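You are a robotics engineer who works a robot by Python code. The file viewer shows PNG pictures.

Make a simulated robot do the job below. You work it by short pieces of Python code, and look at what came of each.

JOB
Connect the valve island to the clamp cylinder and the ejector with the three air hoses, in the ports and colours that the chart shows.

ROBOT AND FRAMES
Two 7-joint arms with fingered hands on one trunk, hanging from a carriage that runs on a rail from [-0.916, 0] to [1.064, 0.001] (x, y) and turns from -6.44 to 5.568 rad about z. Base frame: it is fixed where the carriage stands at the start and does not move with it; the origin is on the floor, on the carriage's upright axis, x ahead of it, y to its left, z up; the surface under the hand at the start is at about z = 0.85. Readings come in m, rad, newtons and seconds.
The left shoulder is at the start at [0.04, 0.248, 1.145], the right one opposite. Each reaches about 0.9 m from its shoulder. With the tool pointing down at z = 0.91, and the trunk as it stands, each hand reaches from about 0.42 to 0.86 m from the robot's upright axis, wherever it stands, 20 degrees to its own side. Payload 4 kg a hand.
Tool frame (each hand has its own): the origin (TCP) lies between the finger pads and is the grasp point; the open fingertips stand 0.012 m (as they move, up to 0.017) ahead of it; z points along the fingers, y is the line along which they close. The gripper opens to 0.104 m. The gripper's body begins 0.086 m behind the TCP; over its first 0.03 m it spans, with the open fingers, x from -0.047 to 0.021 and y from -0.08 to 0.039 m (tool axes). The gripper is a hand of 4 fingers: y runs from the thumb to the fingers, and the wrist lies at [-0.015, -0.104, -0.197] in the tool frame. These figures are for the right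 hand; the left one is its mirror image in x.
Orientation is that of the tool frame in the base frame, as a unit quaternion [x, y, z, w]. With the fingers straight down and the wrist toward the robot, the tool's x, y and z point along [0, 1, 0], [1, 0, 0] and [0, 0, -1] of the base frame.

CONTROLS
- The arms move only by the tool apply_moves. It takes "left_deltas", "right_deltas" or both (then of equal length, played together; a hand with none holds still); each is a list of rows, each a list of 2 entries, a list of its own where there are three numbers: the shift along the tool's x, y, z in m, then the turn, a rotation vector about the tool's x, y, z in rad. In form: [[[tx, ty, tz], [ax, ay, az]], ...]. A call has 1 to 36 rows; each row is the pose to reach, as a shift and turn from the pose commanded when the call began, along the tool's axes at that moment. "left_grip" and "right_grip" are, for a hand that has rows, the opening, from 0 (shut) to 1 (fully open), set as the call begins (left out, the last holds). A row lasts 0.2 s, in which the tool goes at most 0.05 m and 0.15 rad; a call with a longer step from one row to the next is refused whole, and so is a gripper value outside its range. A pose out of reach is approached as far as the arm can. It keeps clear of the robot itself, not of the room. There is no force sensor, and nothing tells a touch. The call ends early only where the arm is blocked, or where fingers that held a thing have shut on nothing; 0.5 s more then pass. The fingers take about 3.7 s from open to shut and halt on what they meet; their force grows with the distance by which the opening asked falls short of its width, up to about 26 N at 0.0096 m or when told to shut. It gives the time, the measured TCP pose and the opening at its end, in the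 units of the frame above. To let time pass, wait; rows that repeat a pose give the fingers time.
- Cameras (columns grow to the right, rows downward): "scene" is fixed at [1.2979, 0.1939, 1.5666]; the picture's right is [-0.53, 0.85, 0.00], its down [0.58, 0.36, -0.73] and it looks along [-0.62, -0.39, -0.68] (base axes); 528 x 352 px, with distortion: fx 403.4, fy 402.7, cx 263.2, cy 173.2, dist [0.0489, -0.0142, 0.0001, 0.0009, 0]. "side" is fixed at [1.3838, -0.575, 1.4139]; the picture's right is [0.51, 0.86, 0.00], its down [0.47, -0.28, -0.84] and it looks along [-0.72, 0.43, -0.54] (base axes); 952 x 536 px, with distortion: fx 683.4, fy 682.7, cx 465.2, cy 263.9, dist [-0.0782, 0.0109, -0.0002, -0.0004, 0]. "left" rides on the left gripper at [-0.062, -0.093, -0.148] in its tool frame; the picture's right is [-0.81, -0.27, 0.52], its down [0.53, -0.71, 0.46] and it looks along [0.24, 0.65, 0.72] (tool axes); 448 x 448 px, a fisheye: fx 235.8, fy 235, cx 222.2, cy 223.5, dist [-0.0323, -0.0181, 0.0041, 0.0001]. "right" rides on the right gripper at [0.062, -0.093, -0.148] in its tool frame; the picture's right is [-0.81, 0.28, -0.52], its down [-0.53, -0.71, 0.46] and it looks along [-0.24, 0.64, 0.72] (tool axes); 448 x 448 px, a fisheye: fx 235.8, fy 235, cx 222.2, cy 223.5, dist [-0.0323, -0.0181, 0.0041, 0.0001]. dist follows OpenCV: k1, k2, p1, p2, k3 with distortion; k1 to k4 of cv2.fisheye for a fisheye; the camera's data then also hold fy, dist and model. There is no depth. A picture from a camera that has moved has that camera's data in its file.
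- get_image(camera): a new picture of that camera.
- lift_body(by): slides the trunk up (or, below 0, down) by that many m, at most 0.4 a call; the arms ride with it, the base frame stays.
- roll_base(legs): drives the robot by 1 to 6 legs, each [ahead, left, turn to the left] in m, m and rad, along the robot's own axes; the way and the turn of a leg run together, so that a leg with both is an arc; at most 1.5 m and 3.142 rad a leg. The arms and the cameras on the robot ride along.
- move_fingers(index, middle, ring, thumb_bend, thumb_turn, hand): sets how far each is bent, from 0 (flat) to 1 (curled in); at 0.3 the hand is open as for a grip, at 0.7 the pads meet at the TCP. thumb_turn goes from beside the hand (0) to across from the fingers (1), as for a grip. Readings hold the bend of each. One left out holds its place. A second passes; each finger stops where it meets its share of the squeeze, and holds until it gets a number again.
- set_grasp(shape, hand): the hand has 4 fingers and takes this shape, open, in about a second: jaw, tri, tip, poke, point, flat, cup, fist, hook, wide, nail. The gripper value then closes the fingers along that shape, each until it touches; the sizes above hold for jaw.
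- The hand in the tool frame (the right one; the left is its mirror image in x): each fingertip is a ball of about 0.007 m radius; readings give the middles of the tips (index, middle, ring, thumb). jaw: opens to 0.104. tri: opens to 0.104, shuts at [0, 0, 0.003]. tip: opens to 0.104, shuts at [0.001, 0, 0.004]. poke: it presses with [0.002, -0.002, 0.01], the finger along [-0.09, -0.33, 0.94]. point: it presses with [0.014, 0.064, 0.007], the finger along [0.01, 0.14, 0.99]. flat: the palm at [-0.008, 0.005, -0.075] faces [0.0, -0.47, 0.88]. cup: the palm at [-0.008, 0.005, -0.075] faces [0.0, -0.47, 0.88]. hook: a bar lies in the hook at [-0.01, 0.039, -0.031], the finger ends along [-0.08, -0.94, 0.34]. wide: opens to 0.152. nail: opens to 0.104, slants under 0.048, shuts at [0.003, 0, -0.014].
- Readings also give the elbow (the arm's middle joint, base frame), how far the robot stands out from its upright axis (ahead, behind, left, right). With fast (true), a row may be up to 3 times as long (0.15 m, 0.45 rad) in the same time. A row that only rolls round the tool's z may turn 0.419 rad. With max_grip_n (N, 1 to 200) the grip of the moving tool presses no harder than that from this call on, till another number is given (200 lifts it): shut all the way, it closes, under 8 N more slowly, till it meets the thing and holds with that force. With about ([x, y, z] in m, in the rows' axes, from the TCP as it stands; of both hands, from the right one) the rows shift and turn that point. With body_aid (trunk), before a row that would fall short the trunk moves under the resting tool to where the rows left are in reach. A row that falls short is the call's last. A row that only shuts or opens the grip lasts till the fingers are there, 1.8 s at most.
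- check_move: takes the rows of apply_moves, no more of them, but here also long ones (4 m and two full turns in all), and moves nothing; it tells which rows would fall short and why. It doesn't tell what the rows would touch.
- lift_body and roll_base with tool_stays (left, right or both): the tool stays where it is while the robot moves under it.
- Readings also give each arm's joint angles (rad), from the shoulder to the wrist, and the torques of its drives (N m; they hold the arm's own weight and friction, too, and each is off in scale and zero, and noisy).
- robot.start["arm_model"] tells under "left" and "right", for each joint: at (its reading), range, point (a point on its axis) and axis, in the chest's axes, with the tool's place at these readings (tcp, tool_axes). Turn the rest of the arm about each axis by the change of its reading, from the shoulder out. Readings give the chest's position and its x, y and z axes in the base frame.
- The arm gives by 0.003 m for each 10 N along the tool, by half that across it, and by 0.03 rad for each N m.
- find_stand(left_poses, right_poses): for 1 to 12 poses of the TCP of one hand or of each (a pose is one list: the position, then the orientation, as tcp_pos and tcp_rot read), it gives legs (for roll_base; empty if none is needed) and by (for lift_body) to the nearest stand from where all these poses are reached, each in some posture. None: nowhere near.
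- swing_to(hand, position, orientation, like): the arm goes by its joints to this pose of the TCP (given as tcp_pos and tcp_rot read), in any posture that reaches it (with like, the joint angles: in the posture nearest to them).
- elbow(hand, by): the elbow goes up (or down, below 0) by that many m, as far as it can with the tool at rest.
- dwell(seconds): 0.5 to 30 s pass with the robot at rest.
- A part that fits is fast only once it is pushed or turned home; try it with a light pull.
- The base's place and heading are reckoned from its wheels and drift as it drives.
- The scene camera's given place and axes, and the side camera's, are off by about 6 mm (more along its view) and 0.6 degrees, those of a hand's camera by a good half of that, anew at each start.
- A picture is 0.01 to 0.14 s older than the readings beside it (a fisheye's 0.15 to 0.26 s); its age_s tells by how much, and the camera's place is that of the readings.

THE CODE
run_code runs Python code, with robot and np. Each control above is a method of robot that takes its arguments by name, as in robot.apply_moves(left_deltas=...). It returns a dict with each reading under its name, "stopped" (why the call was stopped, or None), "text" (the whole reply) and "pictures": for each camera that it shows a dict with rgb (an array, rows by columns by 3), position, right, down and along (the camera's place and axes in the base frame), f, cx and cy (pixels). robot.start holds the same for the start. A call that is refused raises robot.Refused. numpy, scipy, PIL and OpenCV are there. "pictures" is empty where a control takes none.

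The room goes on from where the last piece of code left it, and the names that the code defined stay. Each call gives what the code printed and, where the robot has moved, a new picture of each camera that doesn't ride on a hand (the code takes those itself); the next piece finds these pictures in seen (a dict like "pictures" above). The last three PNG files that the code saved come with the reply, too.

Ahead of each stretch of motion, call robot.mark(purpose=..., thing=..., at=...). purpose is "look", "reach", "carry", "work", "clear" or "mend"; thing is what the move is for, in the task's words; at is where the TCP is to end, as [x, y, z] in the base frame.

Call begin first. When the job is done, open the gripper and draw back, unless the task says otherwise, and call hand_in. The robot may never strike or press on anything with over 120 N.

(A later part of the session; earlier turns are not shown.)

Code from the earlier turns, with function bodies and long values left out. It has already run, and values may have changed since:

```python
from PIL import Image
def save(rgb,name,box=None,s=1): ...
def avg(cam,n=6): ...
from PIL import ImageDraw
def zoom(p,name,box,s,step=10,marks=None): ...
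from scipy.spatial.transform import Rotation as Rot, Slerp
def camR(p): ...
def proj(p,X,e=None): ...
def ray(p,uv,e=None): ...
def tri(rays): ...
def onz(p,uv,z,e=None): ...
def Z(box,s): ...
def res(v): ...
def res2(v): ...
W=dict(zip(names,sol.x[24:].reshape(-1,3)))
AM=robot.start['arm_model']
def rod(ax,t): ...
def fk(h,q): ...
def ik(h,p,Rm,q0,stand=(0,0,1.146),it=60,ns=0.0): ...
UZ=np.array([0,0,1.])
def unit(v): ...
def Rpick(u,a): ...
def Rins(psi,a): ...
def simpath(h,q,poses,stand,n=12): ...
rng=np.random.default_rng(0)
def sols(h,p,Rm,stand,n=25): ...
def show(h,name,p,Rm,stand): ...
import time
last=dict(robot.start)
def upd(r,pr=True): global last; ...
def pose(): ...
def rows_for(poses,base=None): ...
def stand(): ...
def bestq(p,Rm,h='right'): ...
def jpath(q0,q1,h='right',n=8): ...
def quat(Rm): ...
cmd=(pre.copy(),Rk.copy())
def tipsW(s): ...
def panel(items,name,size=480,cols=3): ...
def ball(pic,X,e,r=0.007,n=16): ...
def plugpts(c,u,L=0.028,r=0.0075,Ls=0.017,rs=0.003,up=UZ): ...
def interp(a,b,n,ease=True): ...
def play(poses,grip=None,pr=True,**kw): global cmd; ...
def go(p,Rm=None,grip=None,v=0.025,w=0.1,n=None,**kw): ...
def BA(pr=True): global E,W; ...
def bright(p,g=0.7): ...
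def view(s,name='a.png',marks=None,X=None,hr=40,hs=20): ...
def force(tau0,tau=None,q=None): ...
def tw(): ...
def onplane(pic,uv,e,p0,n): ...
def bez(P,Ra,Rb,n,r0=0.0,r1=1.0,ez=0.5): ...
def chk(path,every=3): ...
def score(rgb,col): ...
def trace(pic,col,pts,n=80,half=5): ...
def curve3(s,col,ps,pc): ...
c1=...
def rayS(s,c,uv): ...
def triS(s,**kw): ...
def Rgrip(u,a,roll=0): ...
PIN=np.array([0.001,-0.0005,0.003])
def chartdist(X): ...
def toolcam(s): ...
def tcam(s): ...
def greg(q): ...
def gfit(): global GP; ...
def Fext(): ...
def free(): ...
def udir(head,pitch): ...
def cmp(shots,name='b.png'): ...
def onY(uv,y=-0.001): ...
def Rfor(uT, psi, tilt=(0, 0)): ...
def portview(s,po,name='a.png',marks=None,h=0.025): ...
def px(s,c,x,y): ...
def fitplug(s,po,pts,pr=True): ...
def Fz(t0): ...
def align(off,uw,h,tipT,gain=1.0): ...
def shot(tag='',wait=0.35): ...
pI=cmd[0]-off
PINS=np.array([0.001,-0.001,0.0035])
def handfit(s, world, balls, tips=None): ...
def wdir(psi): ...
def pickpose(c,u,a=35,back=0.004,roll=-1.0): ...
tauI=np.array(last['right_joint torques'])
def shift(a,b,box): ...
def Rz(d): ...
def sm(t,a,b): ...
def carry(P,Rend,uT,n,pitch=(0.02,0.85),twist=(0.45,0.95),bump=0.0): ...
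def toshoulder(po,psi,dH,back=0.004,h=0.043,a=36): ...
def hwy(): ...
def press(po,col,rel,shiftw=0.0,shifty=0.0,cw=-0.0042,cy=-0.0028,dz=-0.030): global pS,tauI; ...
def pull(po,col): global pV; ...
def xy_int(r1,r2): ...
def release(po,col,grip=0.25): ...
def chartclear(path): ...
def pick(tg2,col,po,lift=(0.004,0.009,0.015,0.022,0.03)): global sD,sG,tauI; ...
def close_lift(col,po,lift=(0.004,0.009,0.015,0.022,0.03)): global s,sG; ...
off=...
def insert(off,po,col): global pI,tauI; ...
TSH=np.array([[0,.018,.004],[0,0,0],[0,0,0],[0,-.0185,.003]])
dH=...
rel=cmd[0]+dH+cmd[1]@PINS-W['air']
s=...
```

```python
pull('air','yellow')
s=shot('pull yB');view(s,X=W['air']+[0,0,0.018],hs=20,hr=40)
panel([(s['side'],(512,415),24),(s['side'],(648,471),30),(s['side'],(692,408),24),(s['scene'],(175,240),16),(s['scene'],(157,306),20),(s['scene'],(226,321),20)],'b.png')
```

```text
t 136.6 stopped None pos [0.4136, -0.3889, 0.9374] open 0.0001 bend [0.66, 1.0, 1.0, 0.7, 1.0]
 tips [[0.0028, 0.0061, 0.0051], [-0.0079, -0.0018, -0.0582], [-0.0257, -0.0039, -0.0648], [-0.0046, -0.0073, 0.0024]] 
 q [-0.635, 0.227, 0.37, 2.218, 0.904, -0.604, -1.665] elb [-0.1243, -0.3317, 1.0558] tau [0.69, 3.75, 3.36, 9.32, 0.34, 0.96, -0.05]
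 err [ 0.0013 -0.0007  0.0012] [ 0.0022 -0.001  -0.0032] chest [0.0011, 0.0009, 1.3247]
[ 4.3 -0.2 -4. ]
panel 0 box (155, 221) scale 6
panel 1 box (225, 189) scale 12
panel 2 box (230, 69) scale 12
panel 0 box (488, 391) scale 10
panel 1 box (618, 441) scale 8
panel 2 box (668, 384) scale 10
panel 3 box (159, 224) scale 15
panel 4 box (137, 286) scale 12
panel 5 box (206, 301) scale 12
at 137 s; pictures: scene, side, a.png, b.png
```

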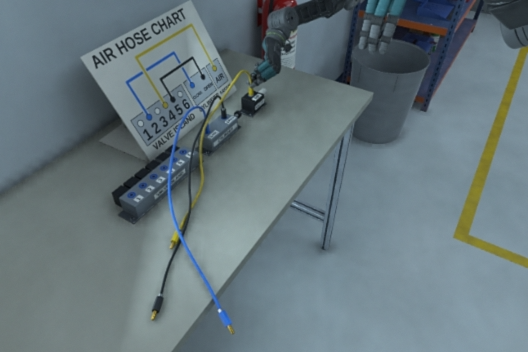

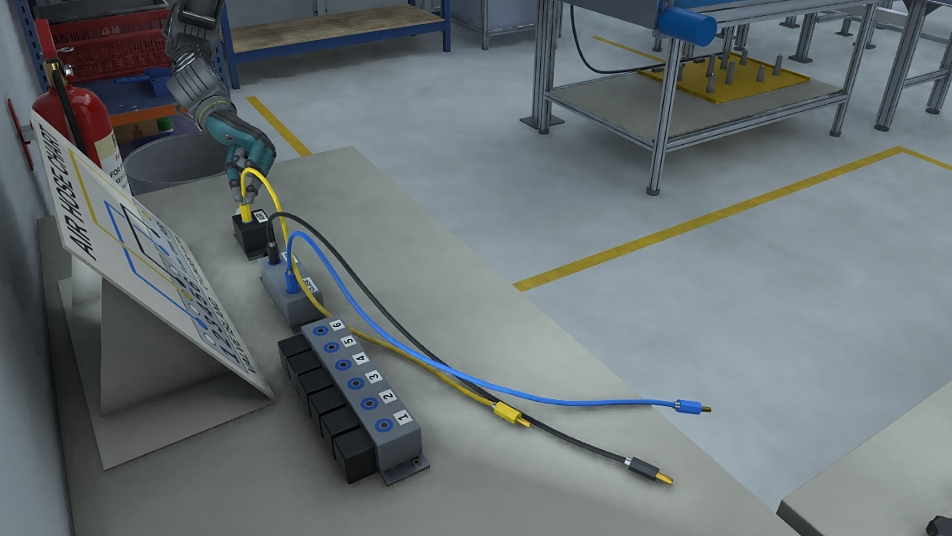

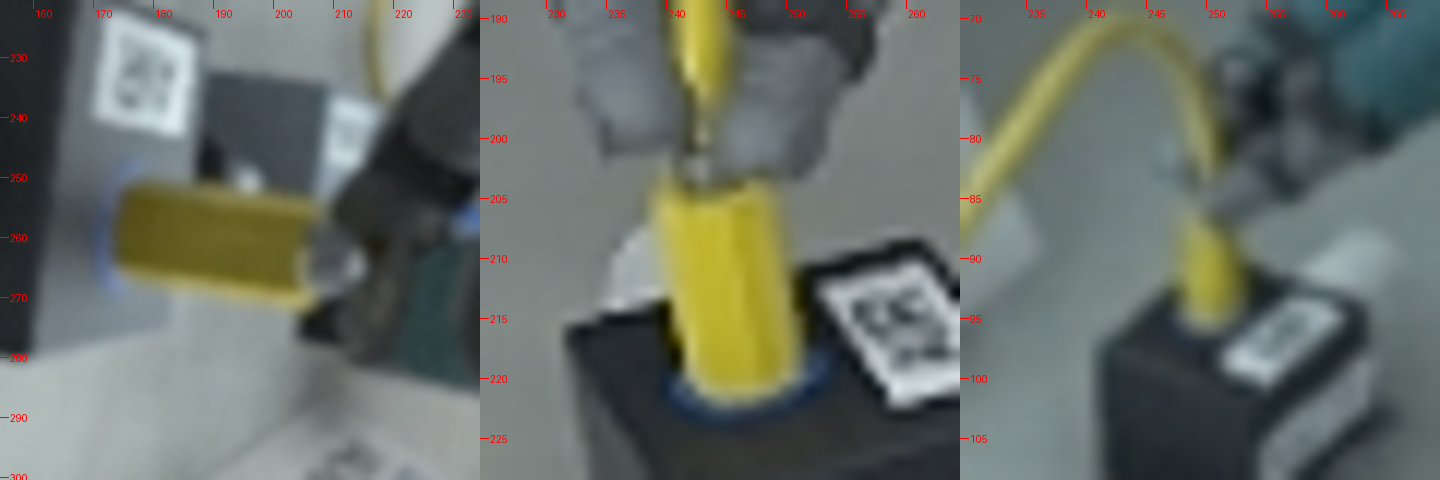

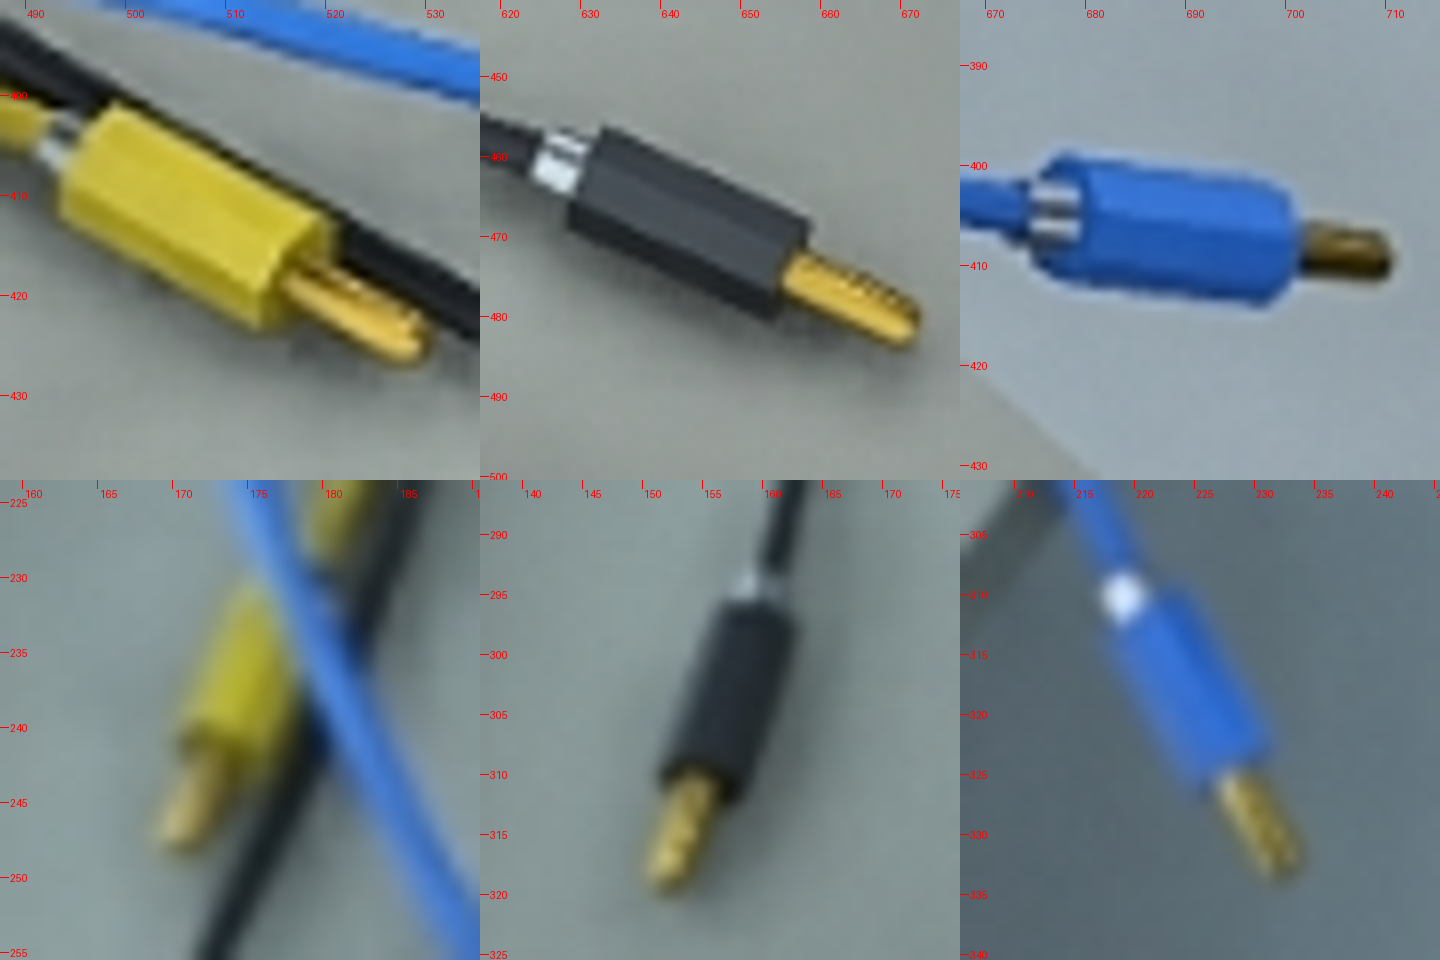

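```python
def P_(box,sc_,ox,oy): return lambda x,y:(box[0]+(x-ox)/sc_-.5,box[1]+(y-oy)/sc_-.5)
q0_,q1_,q2_,q3_,q4_,q5_=P_((488,391),10,0,0),P_((618,441),8,480,0),P_((668,384),10,960,0),P_((159,224),15,0,480),P_((137,286),12,480,480),P_((206,301),12,960,480)
bAc=triS(s,side=q2_(1168,232),scene=q5_(1188,690));bAt=triS(s,side=q2_(1368,255),scene=q5_(1274,853));print(bAc,bAt)
kAc=triS(s,side=q1_(690,223),scene=q4_(729,699));kAt=triS(s,side=q1_(896,321),scene=q4_(672,866));print(kAc,kAt)
yAc=triS(s,side=q0_(193,217),scene=q3_(250,685));yAt=triS(s,side=q0_(405,338),scene=q3_(183,828));print(yAc,yAt)
for c,t in ((bAc,bAt),(kAc,kAt),(yAc,yAt)): d=t[0]-c[0];print(np.degrees(np.arctan2(d[1],d[0])),np.degrees(np.arcsin(unit(d)[2])),np.linalg.norm(d))
cb_=curve3(s,'b',[(290,268),(289,250),(292,238),(300,233),(315,244),(340,282),(370,322),(420,357),(480,382),(550,402),(620,402),(673,405)],[(205,122),(204,113),(198,106),(188,112),(174,145),(168,185),(178,232),(200,272),(218,308)]);print(cb_)
print(np.linalg.norm(np.diff(c1[:,:3],axis=0),axis=1).sum())
```

```text
(array([ 1.0239, -0.0534,  0.8442]), array([0.0003, 0.0003])) (array([ 1.0351, -0.0293,  0.837 ]), array([0.0001, 0.0001]))
(array([ 1.0734, -0.1725,  0.8592]), array([0.0002, 0.0002])) (array([ 1.0986, -0.1608,  0.8589]), array([0.0005, 0.0005]))
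(array([ 0.9344, -0.2489,  0.8588]), array([0.0008, 0.0008])) (array([ 0.9604, -0.2391,  0.8592]), array([0.0005, 0.0005]))
65.08405360812321 -15.196464893455353 0.027513881399742476
24.808008417957453 -0.5486594628073568 0.027835852632383192
20.49745966658526 0.8152644213702115 0.027811839362211918
[[ 0.6354 -0.3917  0.933   0.0004]
 [ 0.6373 -0.3897  0.9512  0.0004]
 [ 0.6439 -0.3873  0.9723  0.    ]
 [ 0.6605 -0.3804  0.9929  0.0001]
 [ 0.7034 -0.38    1.0071  0.0001]
 [ 0.7219 -0.3773  1.0039  0.0003]
 [ 0.7368 -0.375   0.9974  0.    ]
 [ 0.7497 -0.3724  0.9908  0.0004]
 [ 0.7621 -0.3699  0.9826  0.0002]
 [ 0.7723 -0.3673  0.9739  0.0001]
 [ 0.7825 -0.3641  0.9654  0.0002]
 [ 0.7928 -0.3603  0.9572  0.0004]
 [ 0.8029 -0.3556  0.9494  0.0005]
 [ 0.8137 -0.3501  0.9416  0.0002]
 [ 0.8265 -0.345   0.9371  0.0003]
 [ 0.8361 -0.3382  0.9307  0.0001]
 [ 0.8466 -0.3312  0.9268  0.0004]
 [ 0.8572 -0.3234  0.9221  0.    ]
 [ 0.8674 -0.3153  0.9175  0.0004]
 [ 0.8773 -0.3071  0.9143  0.    ]
 [ 0.8863 -0.2981  0.9097  0.0003]
 [ 0.8949 -0.2889  0.9048  0.0004]
 [ 0.9033 -0.2799  0.9013  0.0003]
 [ 0.9109 -0.2695  0.8952  0.0003]
 [ 0.9186 -0.2592  0.891   0.0002]
 [ 0.9263 -0.2487  0.8873  0.0001]
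 [ 0.932  -0.2367  0.8814  0.0001]
 [ 0.9387 -0.2252  0.8762  0.0001]
 [ 0.9451 -0.2131  0.8715  0.0001]
 [ 0.9509 -0.2     0.8657  0.0003]
 [ 0.9568 -0.1869  0.8626  0.0003]
 [ 0.9629 -0.1739  0.8598  0.0002]
 [ 0.9691 -0.1615  0.8595  0.0001]
 [ 0.9751 -0.1481  0.8585  0.0002]
 [ 0.9815 -0.1358  0.859   0.0002]
 [ 0.9879 -0.1229  0.8583  0.0002]
 [ 0.9945 -0.1102  0.8577  0.0003]
 [ 1.0013 -0.097   0.8563  0.0001]
 [ 1.0083 -0.0843  0.854   0.0001]
 [ 1.0156 -0.072   0.8513  0.0006]]
0.6147815720704577
at 137 s; pictures: none, as the robot has not moved
```

```python
from scipy.optimize import minimize
NR=32;LH=0.615;hs_=LH/NR
BOX=[((0.7135,-0.44,0.85),(0.936,-0.357,0.8965)),((0.533,-0.406,0.85),(0.657,-0.357,0.8965)),((0.388,-0.406,0.85),(0.441,-0.358,0.8965))]
def ptrans(T,m):
    for a,b in zip(T[:-1],T[1:]): m=m-(m@b)/(1+a@b)*(a+b)
    return m
class Rod:
    def __init__(o,x0,pts,k=1.6e-3,gj=0.8):
        o.x0=np.array(x0);o.k=k;o.gj=gj;pts=np.array(pts);d=np.r_[0,np.cumsum(np.linalg.norm(np.diff(pts,axis=0),axis=1))]
        P=np.array([np.interp(np.linspace(0,d[-1],NR+1),d,pts[:,i]) for i in range(3)]).T;T=np.diff(P,axis=0);o.T=T/np.linalg.norm(T,axis=1)[:,None];o.phi=0.;o.m0=None;o.obst=None
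    def X(o,T=None): return np.r_[[o.x0],o.x0+hs_*np.cumsum(o.T if T is None else T,0)]
    def solve(o,end=None,fr=0.5,it=250):
        Xp=o.X();onT=(Xp[:,2]<0.858)
        if end is not None:
            pe,ue,me=end
            if o.m0 is None: o.m0=ptrans(np.r_[[ue],o.T[::-1],[UZ]],me)
        def f(v):
            V=v.reshape(-1,3);nv=np.linalg.norm(V,axis=1)[:,None];T=V/nv;X=o.X(T)
            TT=np.r_[[UZ],T,[ue]] if end is not None else np.r_[[UZ],T]
            c=(TT[:-1]*TT[1:]).sum(1);wv=np.ones(len(c))*o.k/hs_;wv[0]*=2
            if end is not None: wv[-1]*=2
            En=(wv*2*(1-c)/(1+c)).sum();dc=-wv*4/(1+c)**2;G=np.zeros_like(TT);G[:-1]+=dc[:,None]*TT[1:];G[1:]+=dc[:,None]*TT[:-1]
            gX=np.zeros_like(X);En+=hs_*(X[:,2]-.85).sum();gX[:,2]+=hs_
            pen=np.maximum(0.8556-X[:,2],0)*(X[:,1]<-0.09);En+=25*(pen**2).sum();gX[:,2]-=50*pen
            for lo,hi in BOX:
                ce=(np.array(lo)+hi)/2;ha=(np.array(hi)-lo)/2-0.006;D=X-np.clip(X,ce-ha,ce+ha);dn=np.linalg.norm(D,axis=1)+1e-9;pen=np.maximum(0.009-dn,0);En+=25*(pen**2).sum();gX-=(50*pen/dn)[:,None]*D
            pen=np.maximum(0.003-chartdist(X),0)*((Xp[:,0]<0.78)&(Xp[:,0]>0.35)&(Xp[:,2]<1.11)&(chartdist(Xp)>-0.01));En+=25*(pen**2).sum();gX-=50*pen[:,None]*unit([0,0.26,0.145])
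            D=(X-Xp)*[1,1,0];dn=np.sqrt((D**2).sum(1)+1e-6);En+=fr*hs_*(dn*onT).sum();gX+=fr*hs_*(onT/dn)[:,None]*D
            En+=0.01*((X-Xp)**2).sum();gX+=0.02*(X-Xp)
            if end is not None:
                e=X[-1]-pe;En+=60*e@e;gX[-1]+=120*e
                m=ptrans(TT,o.m0);a=np.arctan2(np.cross(m,me)@ue,m@me);ph=o.phi+(a-o.phi+np.pi)%(2*np.pi)-np.pi;o.ph=ph
                En+=0.5*o.gj*o.k/LH*ph**2;kb=np.cross(TT[:-1],TT[1:])/(1+c)[:,None];tq=o.gj*o.k/LH*ph
                G[:-1]+=tq*kb;G[1:]+=tq*kb
            else: En+=0.12*(X[-1,2]-.85);gX[-1,2]+=0.12
            gT=G[1:NR+1]+hs_*np.cumsum(gX[:0:-1],0)[::-1]
            gT=(gT-(gT*T).sum(1)[:,None]*T)/nv
            return En*100,gT.ravel()*100
        o.f=f;so=minimize(f,o.T.ravel(),jac=True,method='L-BFGS-B',options=dict(maxiter=it,maxcor=30,ftol=1e-11));f(so.x)
        V=so.x.reshape(-1,3);o.T=V/np.linalg.norm(V,axis=1)[:,None]
        if end is not None: o.phi=o.ph;o.kap=2*np.cross(o.T[-1],ue)/hs_
        return o.X()
t0=time.time()
for k in (0.6e-3,1.2e-3,2e-3,3e-3):
    rd=Rod(W['close']+[0,0,0.033],cb_[:,:3],k);ue=unit(bAt[0]-bAc[0]);end=(bAc[0]-ue*0.019,ue,unit(np.cross(ue,UZ)))
    for i in range(4): X=rd.solve(end,fr=0.1)
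    print(k,X[X[:,2].argmax()],np.sqrt(np.mean([np.linalg.norm(X-p,axis=1).min()**2 for p in cb_[:,:3]])),X[[12,16,20,24]].round(3).tolist(),'kappa0',2*np.linalg.norm(np.cross(rd.T[0],UZ))/hs_)
from scipy.optimize import check_grad
rd.solve((end[0],ue,Rot.from_rotvec(ue*1.0).apply(end[2])));v=rd.T.ravel()+0.02*rng.normal(size=96);print(check_grad(lambda x:rd.f(x)[0],lambda x:rd.f(x)[1],v),np.linalg.norm(rd.f(v)[1]),time.time()-t0,np.linalg.norm(np.diff(cb_[:,:3],axis=0),axis=1).sum())
```

```text
0.0006 [ 0.6888 -0.3809  0.9726] 0.03941130781827819 [[0.809, -0.354, 0.885], [0.876, -0.33, 0.857], [0.936, -0.283, 0.855], [0.973, -0.216, 0.855]] kappa0 25.07947898873674
0.0012 [ 0.6851 -0.3907  0.9806] 0.030280995291671036 [[0.815, -0.37, 0.911], [0.868, -0.333, 0.871], [0.918, -0.277, 0.855], [0.956, -0.21, 0.855]] kappa0 21.562012203562418
0.002 [ 0.6998 -0.3867  0.9891] 0.02137446819198626 [[0.815, -0.363, 0.931], [0.867, -0.329, 0.887], [0.914, -0.275, 0.86], [0.954, -0.209, 0.855]] kappa0 18.514008985412698
0.003 [ 0.7121 -0.3802  1.0003] 0.011453660912014484 [[0.814, -0.353, 0.959], [0.867, -0.321, 0.914], [0.912, -0.271, 0.877], [0.952, -0.208, 0.86]] kappa0 15.326461209880087
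2.7436016984850974e-06 7.106029797587183 0.3561685085296631 0.614137045911809
at 137 s; pictures: none, as the robot has not moved
```

```python
import importlib.util;print(importlib.util.find_spec('matplotlib'))
KR=0.0035
def carry0(P,Ra,Rend,uT,n,pitch=(0.02,0.85),twist=(0.45,0.95),bump=0.0,pr=True):
    u0=Ra@uT;u1=Rend@uT;ax=unit(np.cross(u0,u1));th=np.arccos(u0@u1)
    Rm=Rot.from_rotvec(ax*th).as_matrix()@Ra;tw_=np.degrees(Rot.from_matrix(Rend@Rm.T).as_rotvec()[2])
    if pr: print('twist',tw_)
    pos=bez(P,Ra,Ra,n);out=[]
    for i in range(n):
        t=(i+1)/n
        out.append((pos[i][0],Rz(tw_*sm(t,*twist)+bump*np.sin(np.pi*min(t/twist[1],1))**2)@Rot.from_rotvec(ax*th*sm(t,*pitch)).as_matrix()@Ra))
    out[-1]=(out[-1][0],Rend);return out
HB=[([-.015,-.104,-.197],.06),([-.015,-.06,-.14],.042),([-.012,-.02,-.105],.035),([-.012,.015,-.075],.035),([-.03,.005,-.05],.014),([-.012,.005,-.045],.014),([.01,-.035,-.06],.015),([.066,-.102,-.158],.026)]
def handclear(X,p,Rm):
    d=[np.linalg.norm(X-(p+Rm@c),axis=1).min()-r for c,r in HB];return min(d),int(np.argmin(d))
def simcarry(rd,path,uT,others=(),every=3):
    mT=unit(np.cross(uT,[0,1,0]));Xs=[]
    for i,(p,Rm) in enumerate(path):
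        end=(p+Rm@(PIN-uT*0.014),Rm@uT,Rm@mT)
        for k in range(2 if i<len(path)-1 else 12): X=rd.solve(end)
        Xs.append(X);kt=Rm.T@rd.kap
        if every and (i%every==every-1 or i==len(path)-1):
            print(i,p.round(3),'apex',X[X[:,2].argmax()].round(3),'piv %.0f lat %.0f tw %.1f'%(kt[1],kt@mT,rd.phi/LH),'clr %.3f/%d'%handclear(X[:-2],p,Rm),['%.3f/%d'%handclear(O,p,Rm) for O in others])
    return Xs
def draw(curves,hands,name='a.png'):
    im=Image.new('RGB',(1400,1000),'white');d=ImageDraw.Draw(im)
    vs=[lambda P:np.c_[(P[:,0]-.35)*1000,20+(0.05-P[:,1])*1000],lambda P:np.c_[(P[:,0]-.35)*1000,990-(P[:,2]-.84)*1000],lambda P:np.c_[850+(P[:,1]+.55)*1000,990-(P[:,2]-.84)*1000]]
    for v in vs:
        for lo,hi in BOX: a=v(np.array([lo,hi]));d.rectangle([a[:,0].min(),a[:,1].min(),a[:,0].max(),a[:,1].max()],outline='gray')
        for p,Rm in hands:
            for c,r in HB+[([0,0,0],.012)]: a=v((p+Rm@c)[None])[0];d.ellipse([a[0]-r*1e3,a[1]-r*1e3,a[0]+r*1e3,a[1]+r*1e3],outline='green')
        for X,col,wd in curves: d.line([tuple(a) for a in v(X)],fill=col,width=wd)
    im.save(name)
uT=np.array([np.cos(np.radians(35)),0,np.sin(np.radians(35))])
uA=unit(bAt[0]-bAc[0]);RA=Rgrip(uA,35);pA=bAc[0]-uA*0.004-RA@PIN
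cur=[];hands=[]
for psi,col in ((90,'blue'),(130,'purple')):
    rd=Rod(W['close']+[0,0,0.033],cb_[:,:3],KR)
    R2=Rfor(uT,psi);tgt=W['p2']+[0,0,0.045]
    path=[(pA,RA)]+carry0([pA,pA+[0.0,-0.02,0.14],tgt+[0.08,0.02,0.12],tgt],RA,R2,uT,30,pitch=(0.1,0.9),twist=(0.1,0.9),bump=-40)
    Xs=simcarry(rd,path,uT);cur+=[(X,'lightblue',1) for X in Xs[::5]]+[(Xs[-1],col,4)];hands.append(path[-1])
draw(cur,hands)
```

```text
None
twist 24.9159463918768
2 [ 1.022 -0.062  0.864] apex [ 0.725 -0.379  1.01 ] piv -5 lat 1 tw -0.1 clr 0.017/4 []
5 [ 1.019 -0.076  0.894] apex [ 0.739 -0.391  1.02 ] piv -5 lat 3 tw -0.2 clr 0.017/4 []
8 [ 1.014 -0.104  0.928] apex [ 0.763 -0.408  1.041] piv -5 lat 6 tw -0.2 clr 0.017/4 []
11 [ 1.003 -0.148  0.961] apex [ 0.79  -0.412  1.084] piv -3 lat 6 tw 0.3 clr 0.015/4 []
14 [ 0.987 -0.204  0.986] apex [ 0.81  -0.41   1.127] piv -2 lat 5 tw 0.4 clr 0.014/4 []
17 [ 0.966 -0.264  1.   ] apex [ 0.81  -0.445  1.144] piv -3 lat 4 tw 0.0 clr 0.015/4 []
20 [ 0.944 -0.316  1.001] apex [ 0.813 -0.472  1.153] piv -5 lat 2 tw -0.6 clr 0.016/4 []
23 [ 0.92  -0.355  0.989] apex [ 0.797 -0.477  1.165] piv -4 lat 1 tw -1.3 clr 0.016/4 []
26 [ 0.9   -0.378  0.97 ] apex [ 0.766 -0.451  1.179] piv -2 lat 0 tw -1.8 clr 0.014/4 []
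29 [ 0.883 -0.388  0.949] apex [ 0.764 -0.42   1.181] piv -0 lat 1 tw -2.0 clr 0.012/4 []
30 [ 0.879 -0.389  0.942] apex [ 0.765 -0.414  1.18 ] piv -0 lat 2 tw -2.1 clr 0.012/4 []
twist -15.08405360812321
2 [ 1.022 -0.062  0.864] apex [ 0.725 -0.379  1.01 ] piv -5 lat 1 tw -0.1 clr 0.017/4 []
5 [ 1.019 -0.076  0.894] apex [ 0.739 -0.391  1.021] piv -5 lat 4 tw -0.2 clr 0.017/4 []
8 [ 1.014 -0.104  0.928] apex [ 0.76  -0.406  1.046] piv -4 lat 6 tw -0.1 clr 0.016/4 []
11 [ 1.003 -0.148  0.961] apex [ 0.771 -0.351  1.12 ] piv -1 lat 3 tw 1.2 clr 0.013/4 []
14 [ 0.987 -0.204  0.986] apex [ 0.737 -0.271  1.149] piv -0 lat -2 tw 1.7 clr 0.014/4 []
17 [ 0.966 -0.264  1.   ] apex [ 0.766 -0.351  1.18 ] piv -1 lat 1 tw 0.9 clr 0.013/4 []
20 [ 0.944 -0.316  1.001] apex [ 0.788 -0.42   1.181] piv -2 lat 2 tw 0.2 clr 0.013/4 []
23 [ 0.92  -0.355  0.989] apex [ 0.782 -0.443  1.182] piv -2 lat 2 tw -0.4 clr 0.013/4 []
26 [ 0.9   -0.378  0.97 ] apex [ 0.76  -0.425  1.186] piv -1 lat 1 tw -0.8 clr 0.012/4 []
29 [ 0.883 -0.388  0.949] apex [ 0.762 -0.403  1.183] piv 1 lat 1 tw -1.0 clr 0.011/4 []
30 [ 0.879 -0.389  0.942] apex [ 0.763 -0.401  1.181] piv 1 lat 1 tw -1.0 clr 0.011/4 []
at 137 s; pictures: a.png
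```

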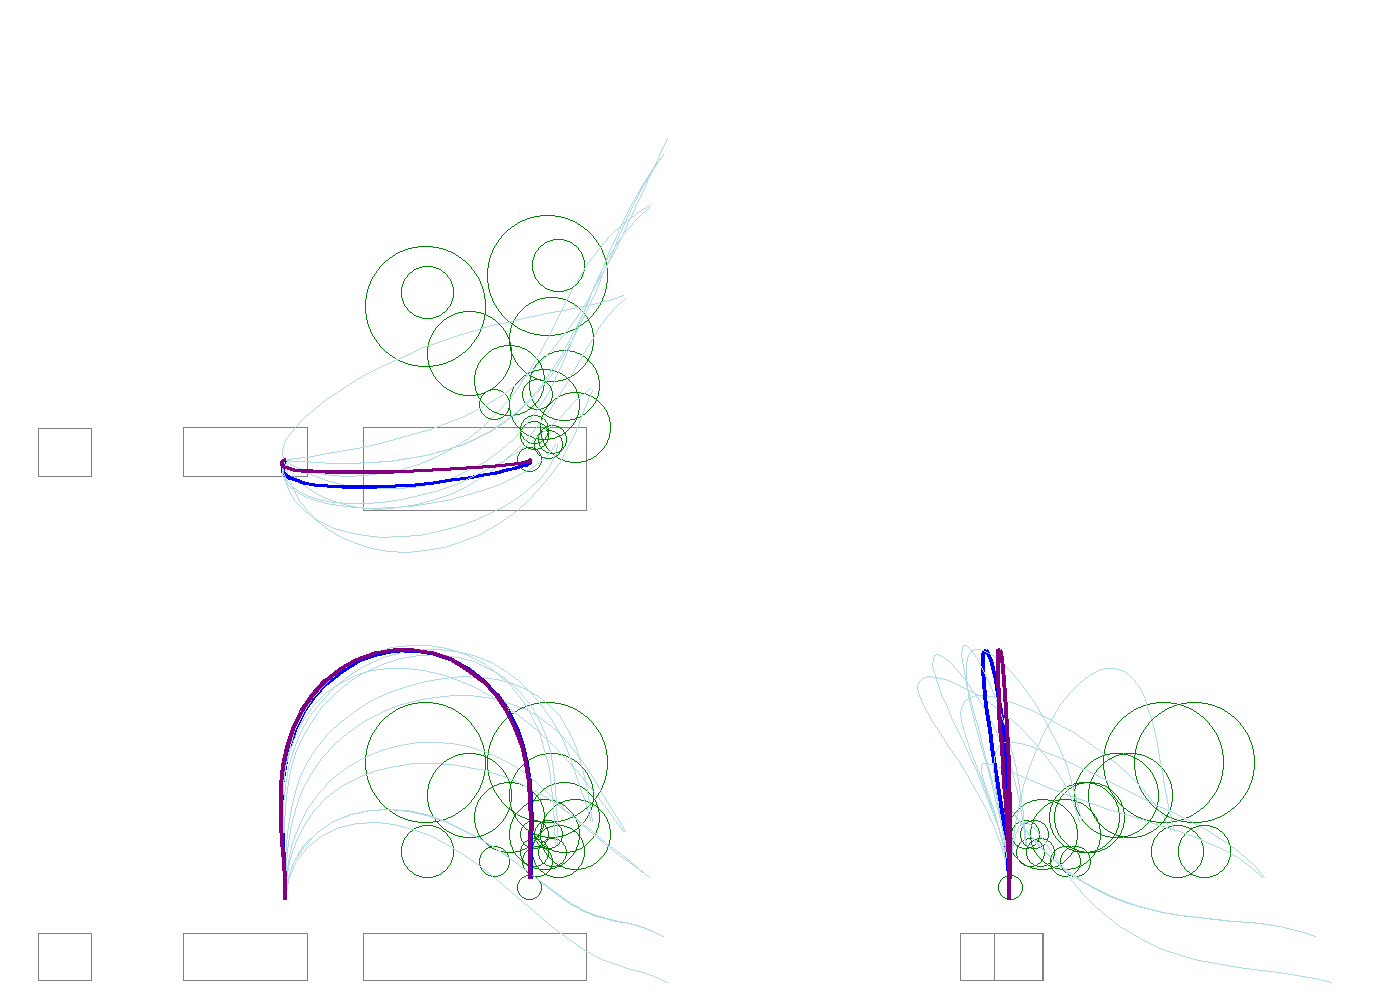

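```python
names=['upd','pose','play','go','interp','bez','chk','release','pull','press','toshoulder','insert','align','fitplug','handfit','pick','close_lift','pickpose','Rgrip','Rfor','Rpick','Rins','carry','carry0','portview','view','shot','triS','stand','hwy','px','Fz','free','tw']
from PIL import Image
s=shot('now')
Image.fromarray(s['side']['rgb']).resize((1904,1072),Image.LANCZOS).save('a.png')
Image.fromarray(s['scene']['rgb']).resize((1584,1056),Image.LANCZOS).save('b.png')
Image.fromarray(s['right']['rgb']).resize((896,896),Image.LANCZOS).save('c.png')
```

```text
at 137 s; pictures: a.png, b.png, c.png
```

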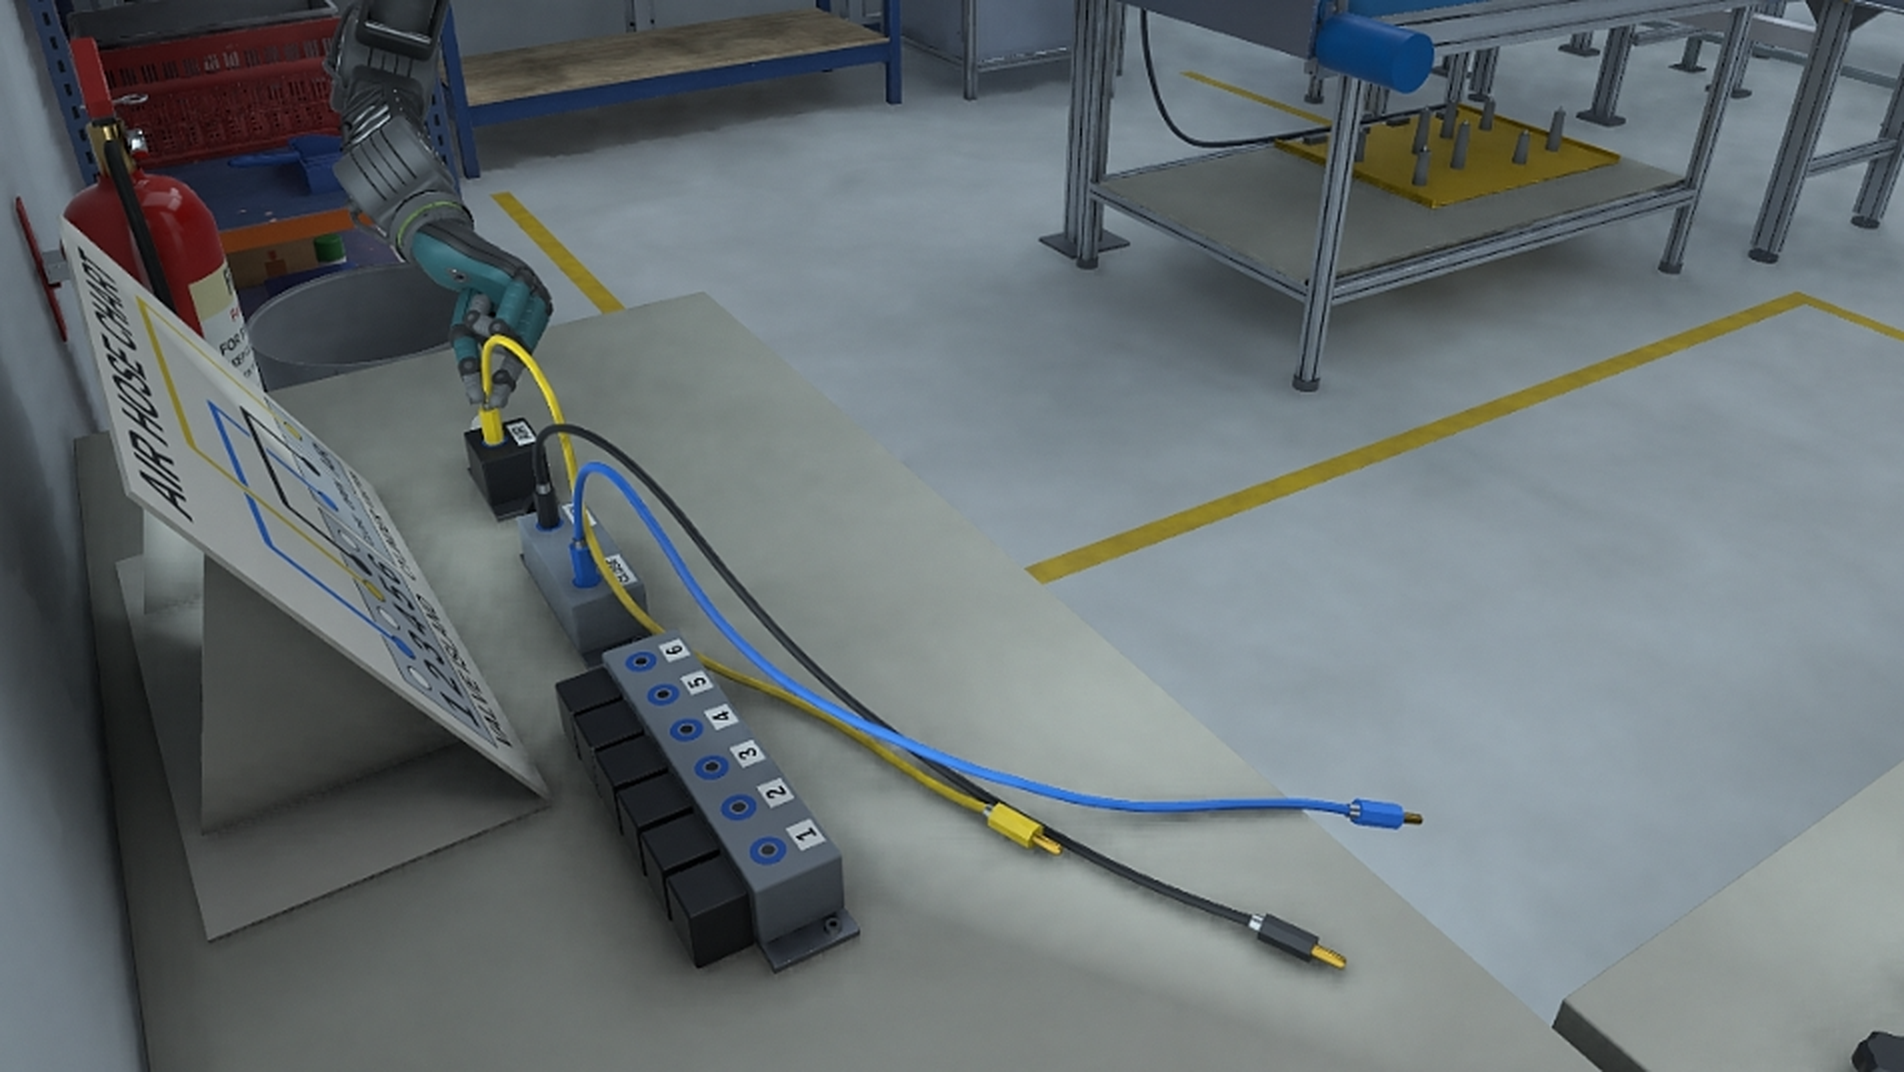

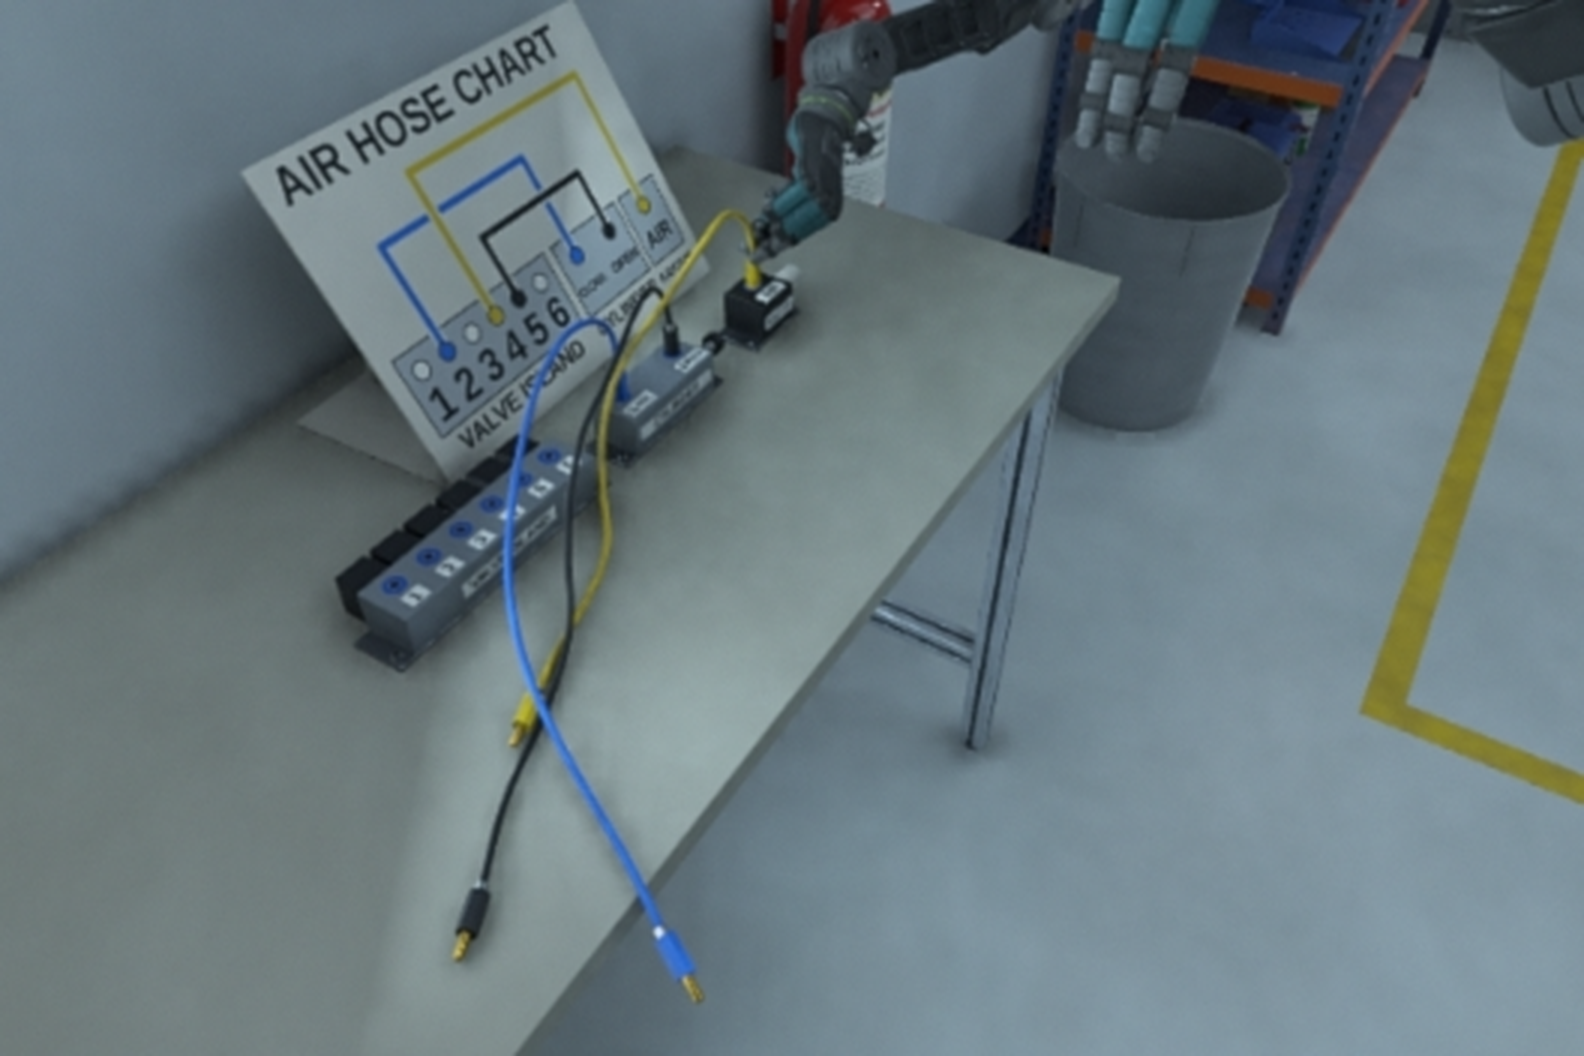

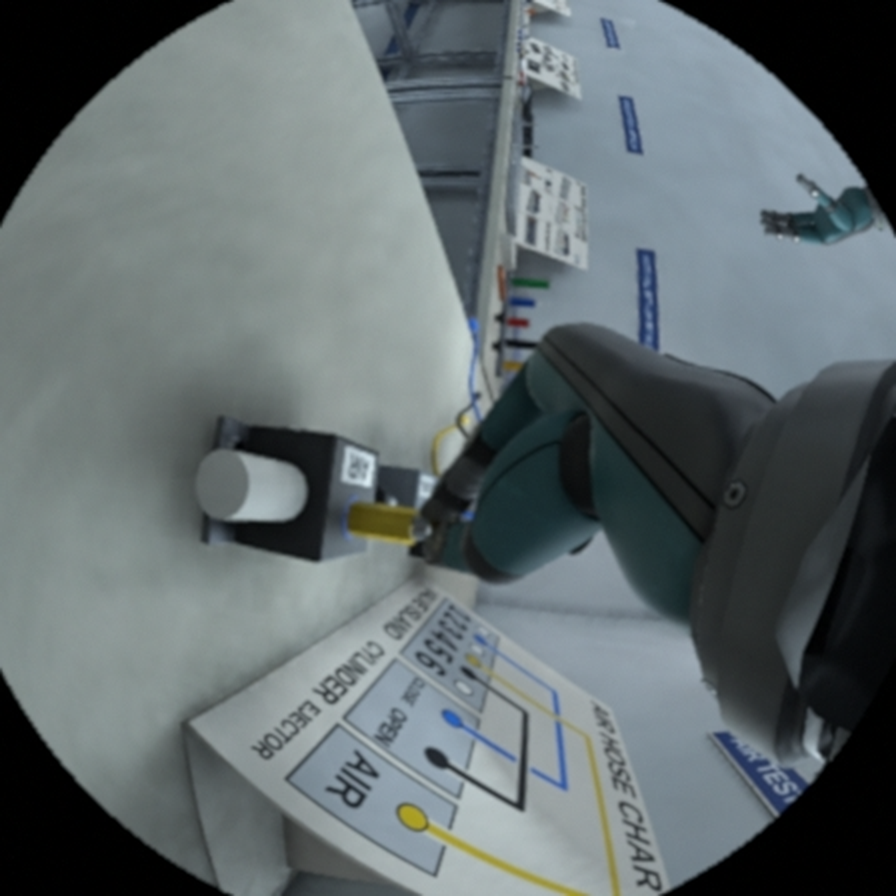

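```python
print(np.array(AM['right']['range']))
ub=unit(bAt[0]-bAc[0]);uk=unit((kAt[0]-kAc[0])*[1,1,0]);uy=unit((yAt[0]-yAc[0])*[1,1,0])
Rb=Rgrip(ub,35);tb=bAc[0]-ub*0.004-Rb@PIN
tk,Rk_=pickpose(kAc[0],uk);ty,Ry_=pickpose(yAc[0],uy)
uT0=unit([np.cos(np.radians(33)),0,np.sin(np.radians(33))])
for st in [(0.40,0,1.325),(0.5,0,1.325),(0.58,0,1.325),(0.5,0,1.42),(0.58,0,1.42)]:
    print(st)
    show('right','pick b',tb,Rb,st);show('right','pick k',tk,Rk_,st);show('right','pick y',ty,Ry_,st)
    for po in ('p2','p5'):
        for psi in (90,110): show('right',po+' %d'%psi,W[po]+[0,0,0.03],Rfor(uT0,psi),st)
```

```text
[[-1.1519  2.9671]
 [-0.4014  2.5656]
 [-2.5656  2.5656]
 [ 0.0349  2.5133]
 [-2.8623  2.8623]
 [-2.0071  2.0071]
 [-3.002   3.002 ]]
(0.4, 0, 1.325)
pick b best m 0.79 [ 0.76  0.39 -1.23  1.36  0.19 -1.02  1.7 ] elb [ 0.66 -0.34  1.11] | top [ 1.23  0.38 -1.93  1.36  0.46 -0.89  2.17] [ 0.73 -0.34  1.21]
pick k best m 0.71 [ 0.54  0.31 -0.83  1.29 -0.26 -1.19  2.19] elb [ 0.62 -0.32  1.06] | top [ 0.94  0.47 -1.51  1.29  0.14 -1.21  2.59] [ 0.69 -0.37  1.15]
pick y best m 0.66 [-0.08  0.26 -0.34  1.83 -0.52 -1.18  1.93] elb [ 0.45 -0.32  1.01] | top [ 1.56  0.53 -2.53  1.83  0.41 -1.27 -2.89] [ 0.73 -0.4   1.3 ]
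p2 90 best m 0.58 [-0.1   0.29 -0.23  1.93 -0.77 -1.29  0.01] elb [ 0.44 -0.34  1.01] | top [ 1.52  0.81 -2.35  1.93  0.3  -1.64  1.26] [ 0.68 -0.47  1.29]
p2 110 best m 0.23 [ 0.04 -0.17  0.02  1.74 -1.2  -1.28 -0.01] elb [ 0.48 -0.19  1.01] | top [ 0.6   0.76 -1.11  1.74 -0.14 -1.92  0.75] [ 0.59 -0.45  1.12]
p5 90 best m 0.30 [-0.48  0.15 -0.11  2.21 -0.91 -1.16 -0.03] elb [ 0.32 -0.29  1.03] | top [ 1.45  0.95 -2.42  2.21  0.14 -1.84  1.35] [ 0.64 -0.5   1.28]
p5 110 best m 0.45 [-0.27  0.06 -0.15  2.06 -1.07 -1.47  0.09] elb [ 0.38 -0.26  1.  ] | top [-0.02  0.67 -0.6   2.06 -0.58 -1.92  0.5 ] [ 0.46 -0.44  1.06]
(0.5, 0, 1.325)
pick b best m 0.79 [ 0.45  0.47 -1.05  1.72 -0.02 -1.19  1.67] elb [ 0.68 -0.37  1.06] | top [ 0.89  0.57 -1.59  1.72  0.17 -1.16  2.07] [ 0.76 -0.4   1.14]
pick k best m 0.72 [ 0.18  0.32 -0.64  1.67 -0.45 -1.28  2.08] elb [ 0.62 -0.33  1.02] | top [ 1.51  0.36 -2.44  1.67  0.5  -1.24 -2.98] [ 0.85 -0.34  1.28]
pick y best m 0.43 [-0.42  0.17 -0.24  2.08 -0.66 -1.1   1.87] elb [ 0.44 -0.3   1.02] | top [ 1.47  0.64 -2.54  2.08  0.26 -1.51 -2.81] [ 0.81 -0.43  1.27]
p2 90 best m 0.32 [-0.46 -0.07 -0.02  2.19 -0.96 -1.   -0.17] elb [ 0.42 -0.23  1.02] | top [ 1.31  1.01 -2.24  2.19  0.06 -1.84  1.24] [ 0.72 -0.51  1.26]
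p2 110 best m 0.34 [-0.19  0.3  -0.3   2.04 -0.9  -1.67  0.22] elb [ 0.51 -0.34  1.01] | top [ 1.61  0.68 -2.51  2.04  0.7  -1.84  1.66] [ 0.8  -0.44  1.31]
p5 90 best m 0.12 [-0.85 -0.25  0.02  2.39 -1.08 -0.74 -0.09] elb [ 0.32 -0.17  1.09] | top [ 0.7   1.21 -1.85  2.39 -0.33 -1.97  1.12] [ 0.62 -0.54  1.21]
p5 110 best m 0.23 [-0.64 -0.15 -0.08  2.29 -1.23 -1.23  0.1 ] elb [ 0.37 -0.2   1.05] | top [-0.33  0.76 -0.57  2.29 -0.68 -1.97  0.61] [ 0.49 -0.46  1.08]
(0.58, 0, 1.325)
pick b best m 0.58 [-0.03  0.3  -0.7   1.94 -0.31 -1.2   1.38] elb [ 0.63 -0.33  1.01] | top [ 1.45  0.38 -2.36  1.94  0.31 -1.2   2.76] [ 0.92 -0.35  1.27]
pick k best m 0.61 [-0.05  0.36 -0.61  1.9  -0.56 -1.32  2.09] elb [ 0.63 -0.34  1.01] | top [ 1.4   0.51 -2.34  1.9   0.34 -1.47 -2.98] [ 0.91 -0.39  1.25]
pick y best m 0.29 [-0.67  0.25 -0.28  2.23 -0.76 -1.07  2.02] elb [ 0.45 -0.32  1.06] | top [ 1.12  0.88 -2.29  2.23 -0.04 -1.7  -2.98] [ 0.81 -0.48  1.21]
p2 90 best m 0.16 [-0.75 -0.16 -0.    2.35 -1.04 -0.85 -0.1 ] elb [ 0.42 -0.2   1.07] | top [ 1.1   1.13 -2.2   2.35 -0.14 -1.97  1.25] [ 0.76 -0.53  1.24]
p2 110 best m 0.28 [-0.51  0.07 -0.16  2.23 -1.11 -1.44  0.15] elb [ 0.49 -0.27  1.03] | top [-0.2   0.78 -0.62  2.23 -0.61 -1.99  0.61] [ 0.6  -0.46  1.08]
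p5 90 best m 0.04 [-0.8   1.03 -0.56  2.47 -0.9  -1.73  0.8 ] elb [ 0.51 -0.52  1.18] | top [-0.11  1.26 -1.28  2.47 -0.68 -1.97  1.04] [ 0.61 -0.55  1.2 ]
p5 110 best m 0.10 [-0.94 -0.21 -0.09  2.41 -1.31 -1.09  0.25] elb [ 0.38 -0.18  1.11] | top [-0.95 -0.38 -0.04  2.41 -1.37 -0.94  0.21] [ 0.39 -0.13  1.13]
(0.5, 0, 1.42)
pick b best m 0.85 [ 0.69  0.45 -1.5   1.43 -0.01 -0.99  2.06] elb [ 0.73 -0.36  1.18] | top [ 0.69  0.45 -1.5   1.43 -0.01 -0.99  2.06] [ 0.73 -0.36  1.18]
pick k best m 0.66 [ 0.25  0.32 -0.8   1.36 -0.49 -1.11  2.34] elb [ 0.64 -0.33  1.12] | top [ 1.29  0.24 -2.48  1.36  0.44 -1.14 -2.92] [ 0.84 -0.31  1.31]
pick y best m 0.25 [ 0.19  0.77 -1.16  1.77 -0.4  -1.33  2.76] elb [ 0.6  -0.45  1.18] | top [ 1.01  0.7  -2.19  1.77  0.01 -1.44 -2.97] [ 0.75 -0.44  1.26]
p2 90 best m 0.60 [-0.42  0.22 -0.19  1.91 -1.   -1.09  0.26] elb [ 0.44 -0.31  1.12] | top [ 0.9   0.93 -1.97  1.91 -0.11 -1.74  1.23] [ 0.7  -0.49  1.28]
p2 110 best m 0.47 [-0.25  0.07 -0.16  1.77 -1.1  -1.36  0.33] elb [ 0.49 -0.27  1.1 ] | top [ 1.15  0.73 -2.18  1.77  0.41 -1.85  1.53] [ 0.77 -0.45  1.3 ]
p5 90 best m 0.43 [-0.57  0.69 -0.5   2.09 -0.91 -1.44  0.67] elb [ 0.42 -0.44  1.19] | top [ 0.18  1.06 -1.41  2.09 -0.52 -1.8   1.08] [ 0.58 -0.52  1.24]
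p5 110 best m 0.52 [-0.55  0.17 -0.22  1.99 -1.11 -1.4   0.46] elb [ 0.4  -0.3   1.13] | top [ 1.13  0.77 -2.35  1.99  0.4  -1.98  1.78] [ 0.76 -0.46  1.29]
(0.58, 0, 1.42)
pick b best m 0.77 [ 0.08  0.37 -0.89  1.65 -0.35 -1.01  1.65] elb [ 0.66 -0.34  1.11] | top [ 1.04  0.44 -2.11  1.65  0.07 -1.13  2.58] [ 0.87 -0.36  1.25]
pick k best m 0.42 [ 0.26  0.53 -1.09  1.6  -0.42 -1.29  2.58] elb [ 0.71 -0.39  1.14] | top [ 1.24  0.34 -2.45  1.6   0.31 -1.34 -2.84] [ 0.91 -0.34  1.3 ]
pick y best m 0.58 [-0.49  0.46 -0.49  1.91 -0.8  -1.08  2.42] elb [ 0.51 -0.38  1.14] | top [-0.1   0.8  -1.02  1.91 -0.58 -1.35  2.76] [ 0.61 -0.46  1.17]
p2 90 best m 0.46 [-0.67  0.17 -0.14  2.05 -1.12 -1.01  0.34] elb [ 0.44 -0.3   1.15] | top [ 1.06  0.88 -2.35  2.05 -0.04 -1.89  1.5 ] [ 0.8  -0.48  1.29]
p2 110 best m 0.45 [-0.49  0.05 -0.14  1.94 -1.16 -1.31  0.38] elb [ 0.49 -0.26  1.12] | top [ 1.05  0.82 -2.19  1.95  0.32 -1.97  1.63] [ 0.82 -0.47  1.28]
p5 90 best m 0.36 [-0.6   0.92 -0.76  2.15 -0.92 -1.64  0.93] elb [ 0.52 -0.49  1.23] | top [ 0.4   1.08 -1.88  2.15 -0.5  -1.97  1.33] [ 0.68 -0.52  1.25]
p5 110 best m 0.39 [-0.7   0.47 -0.4   2.1  -1.01 -1.62  0.72] elb [ 0.45 -0.39  1.18] | top [-0.32  0.87 -0.89  2.1  -0.63 -1.96  1.04] [ 0.57 -0.48  1.2 ]
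at 137 s; pictures: none, as the robot has not moved
```

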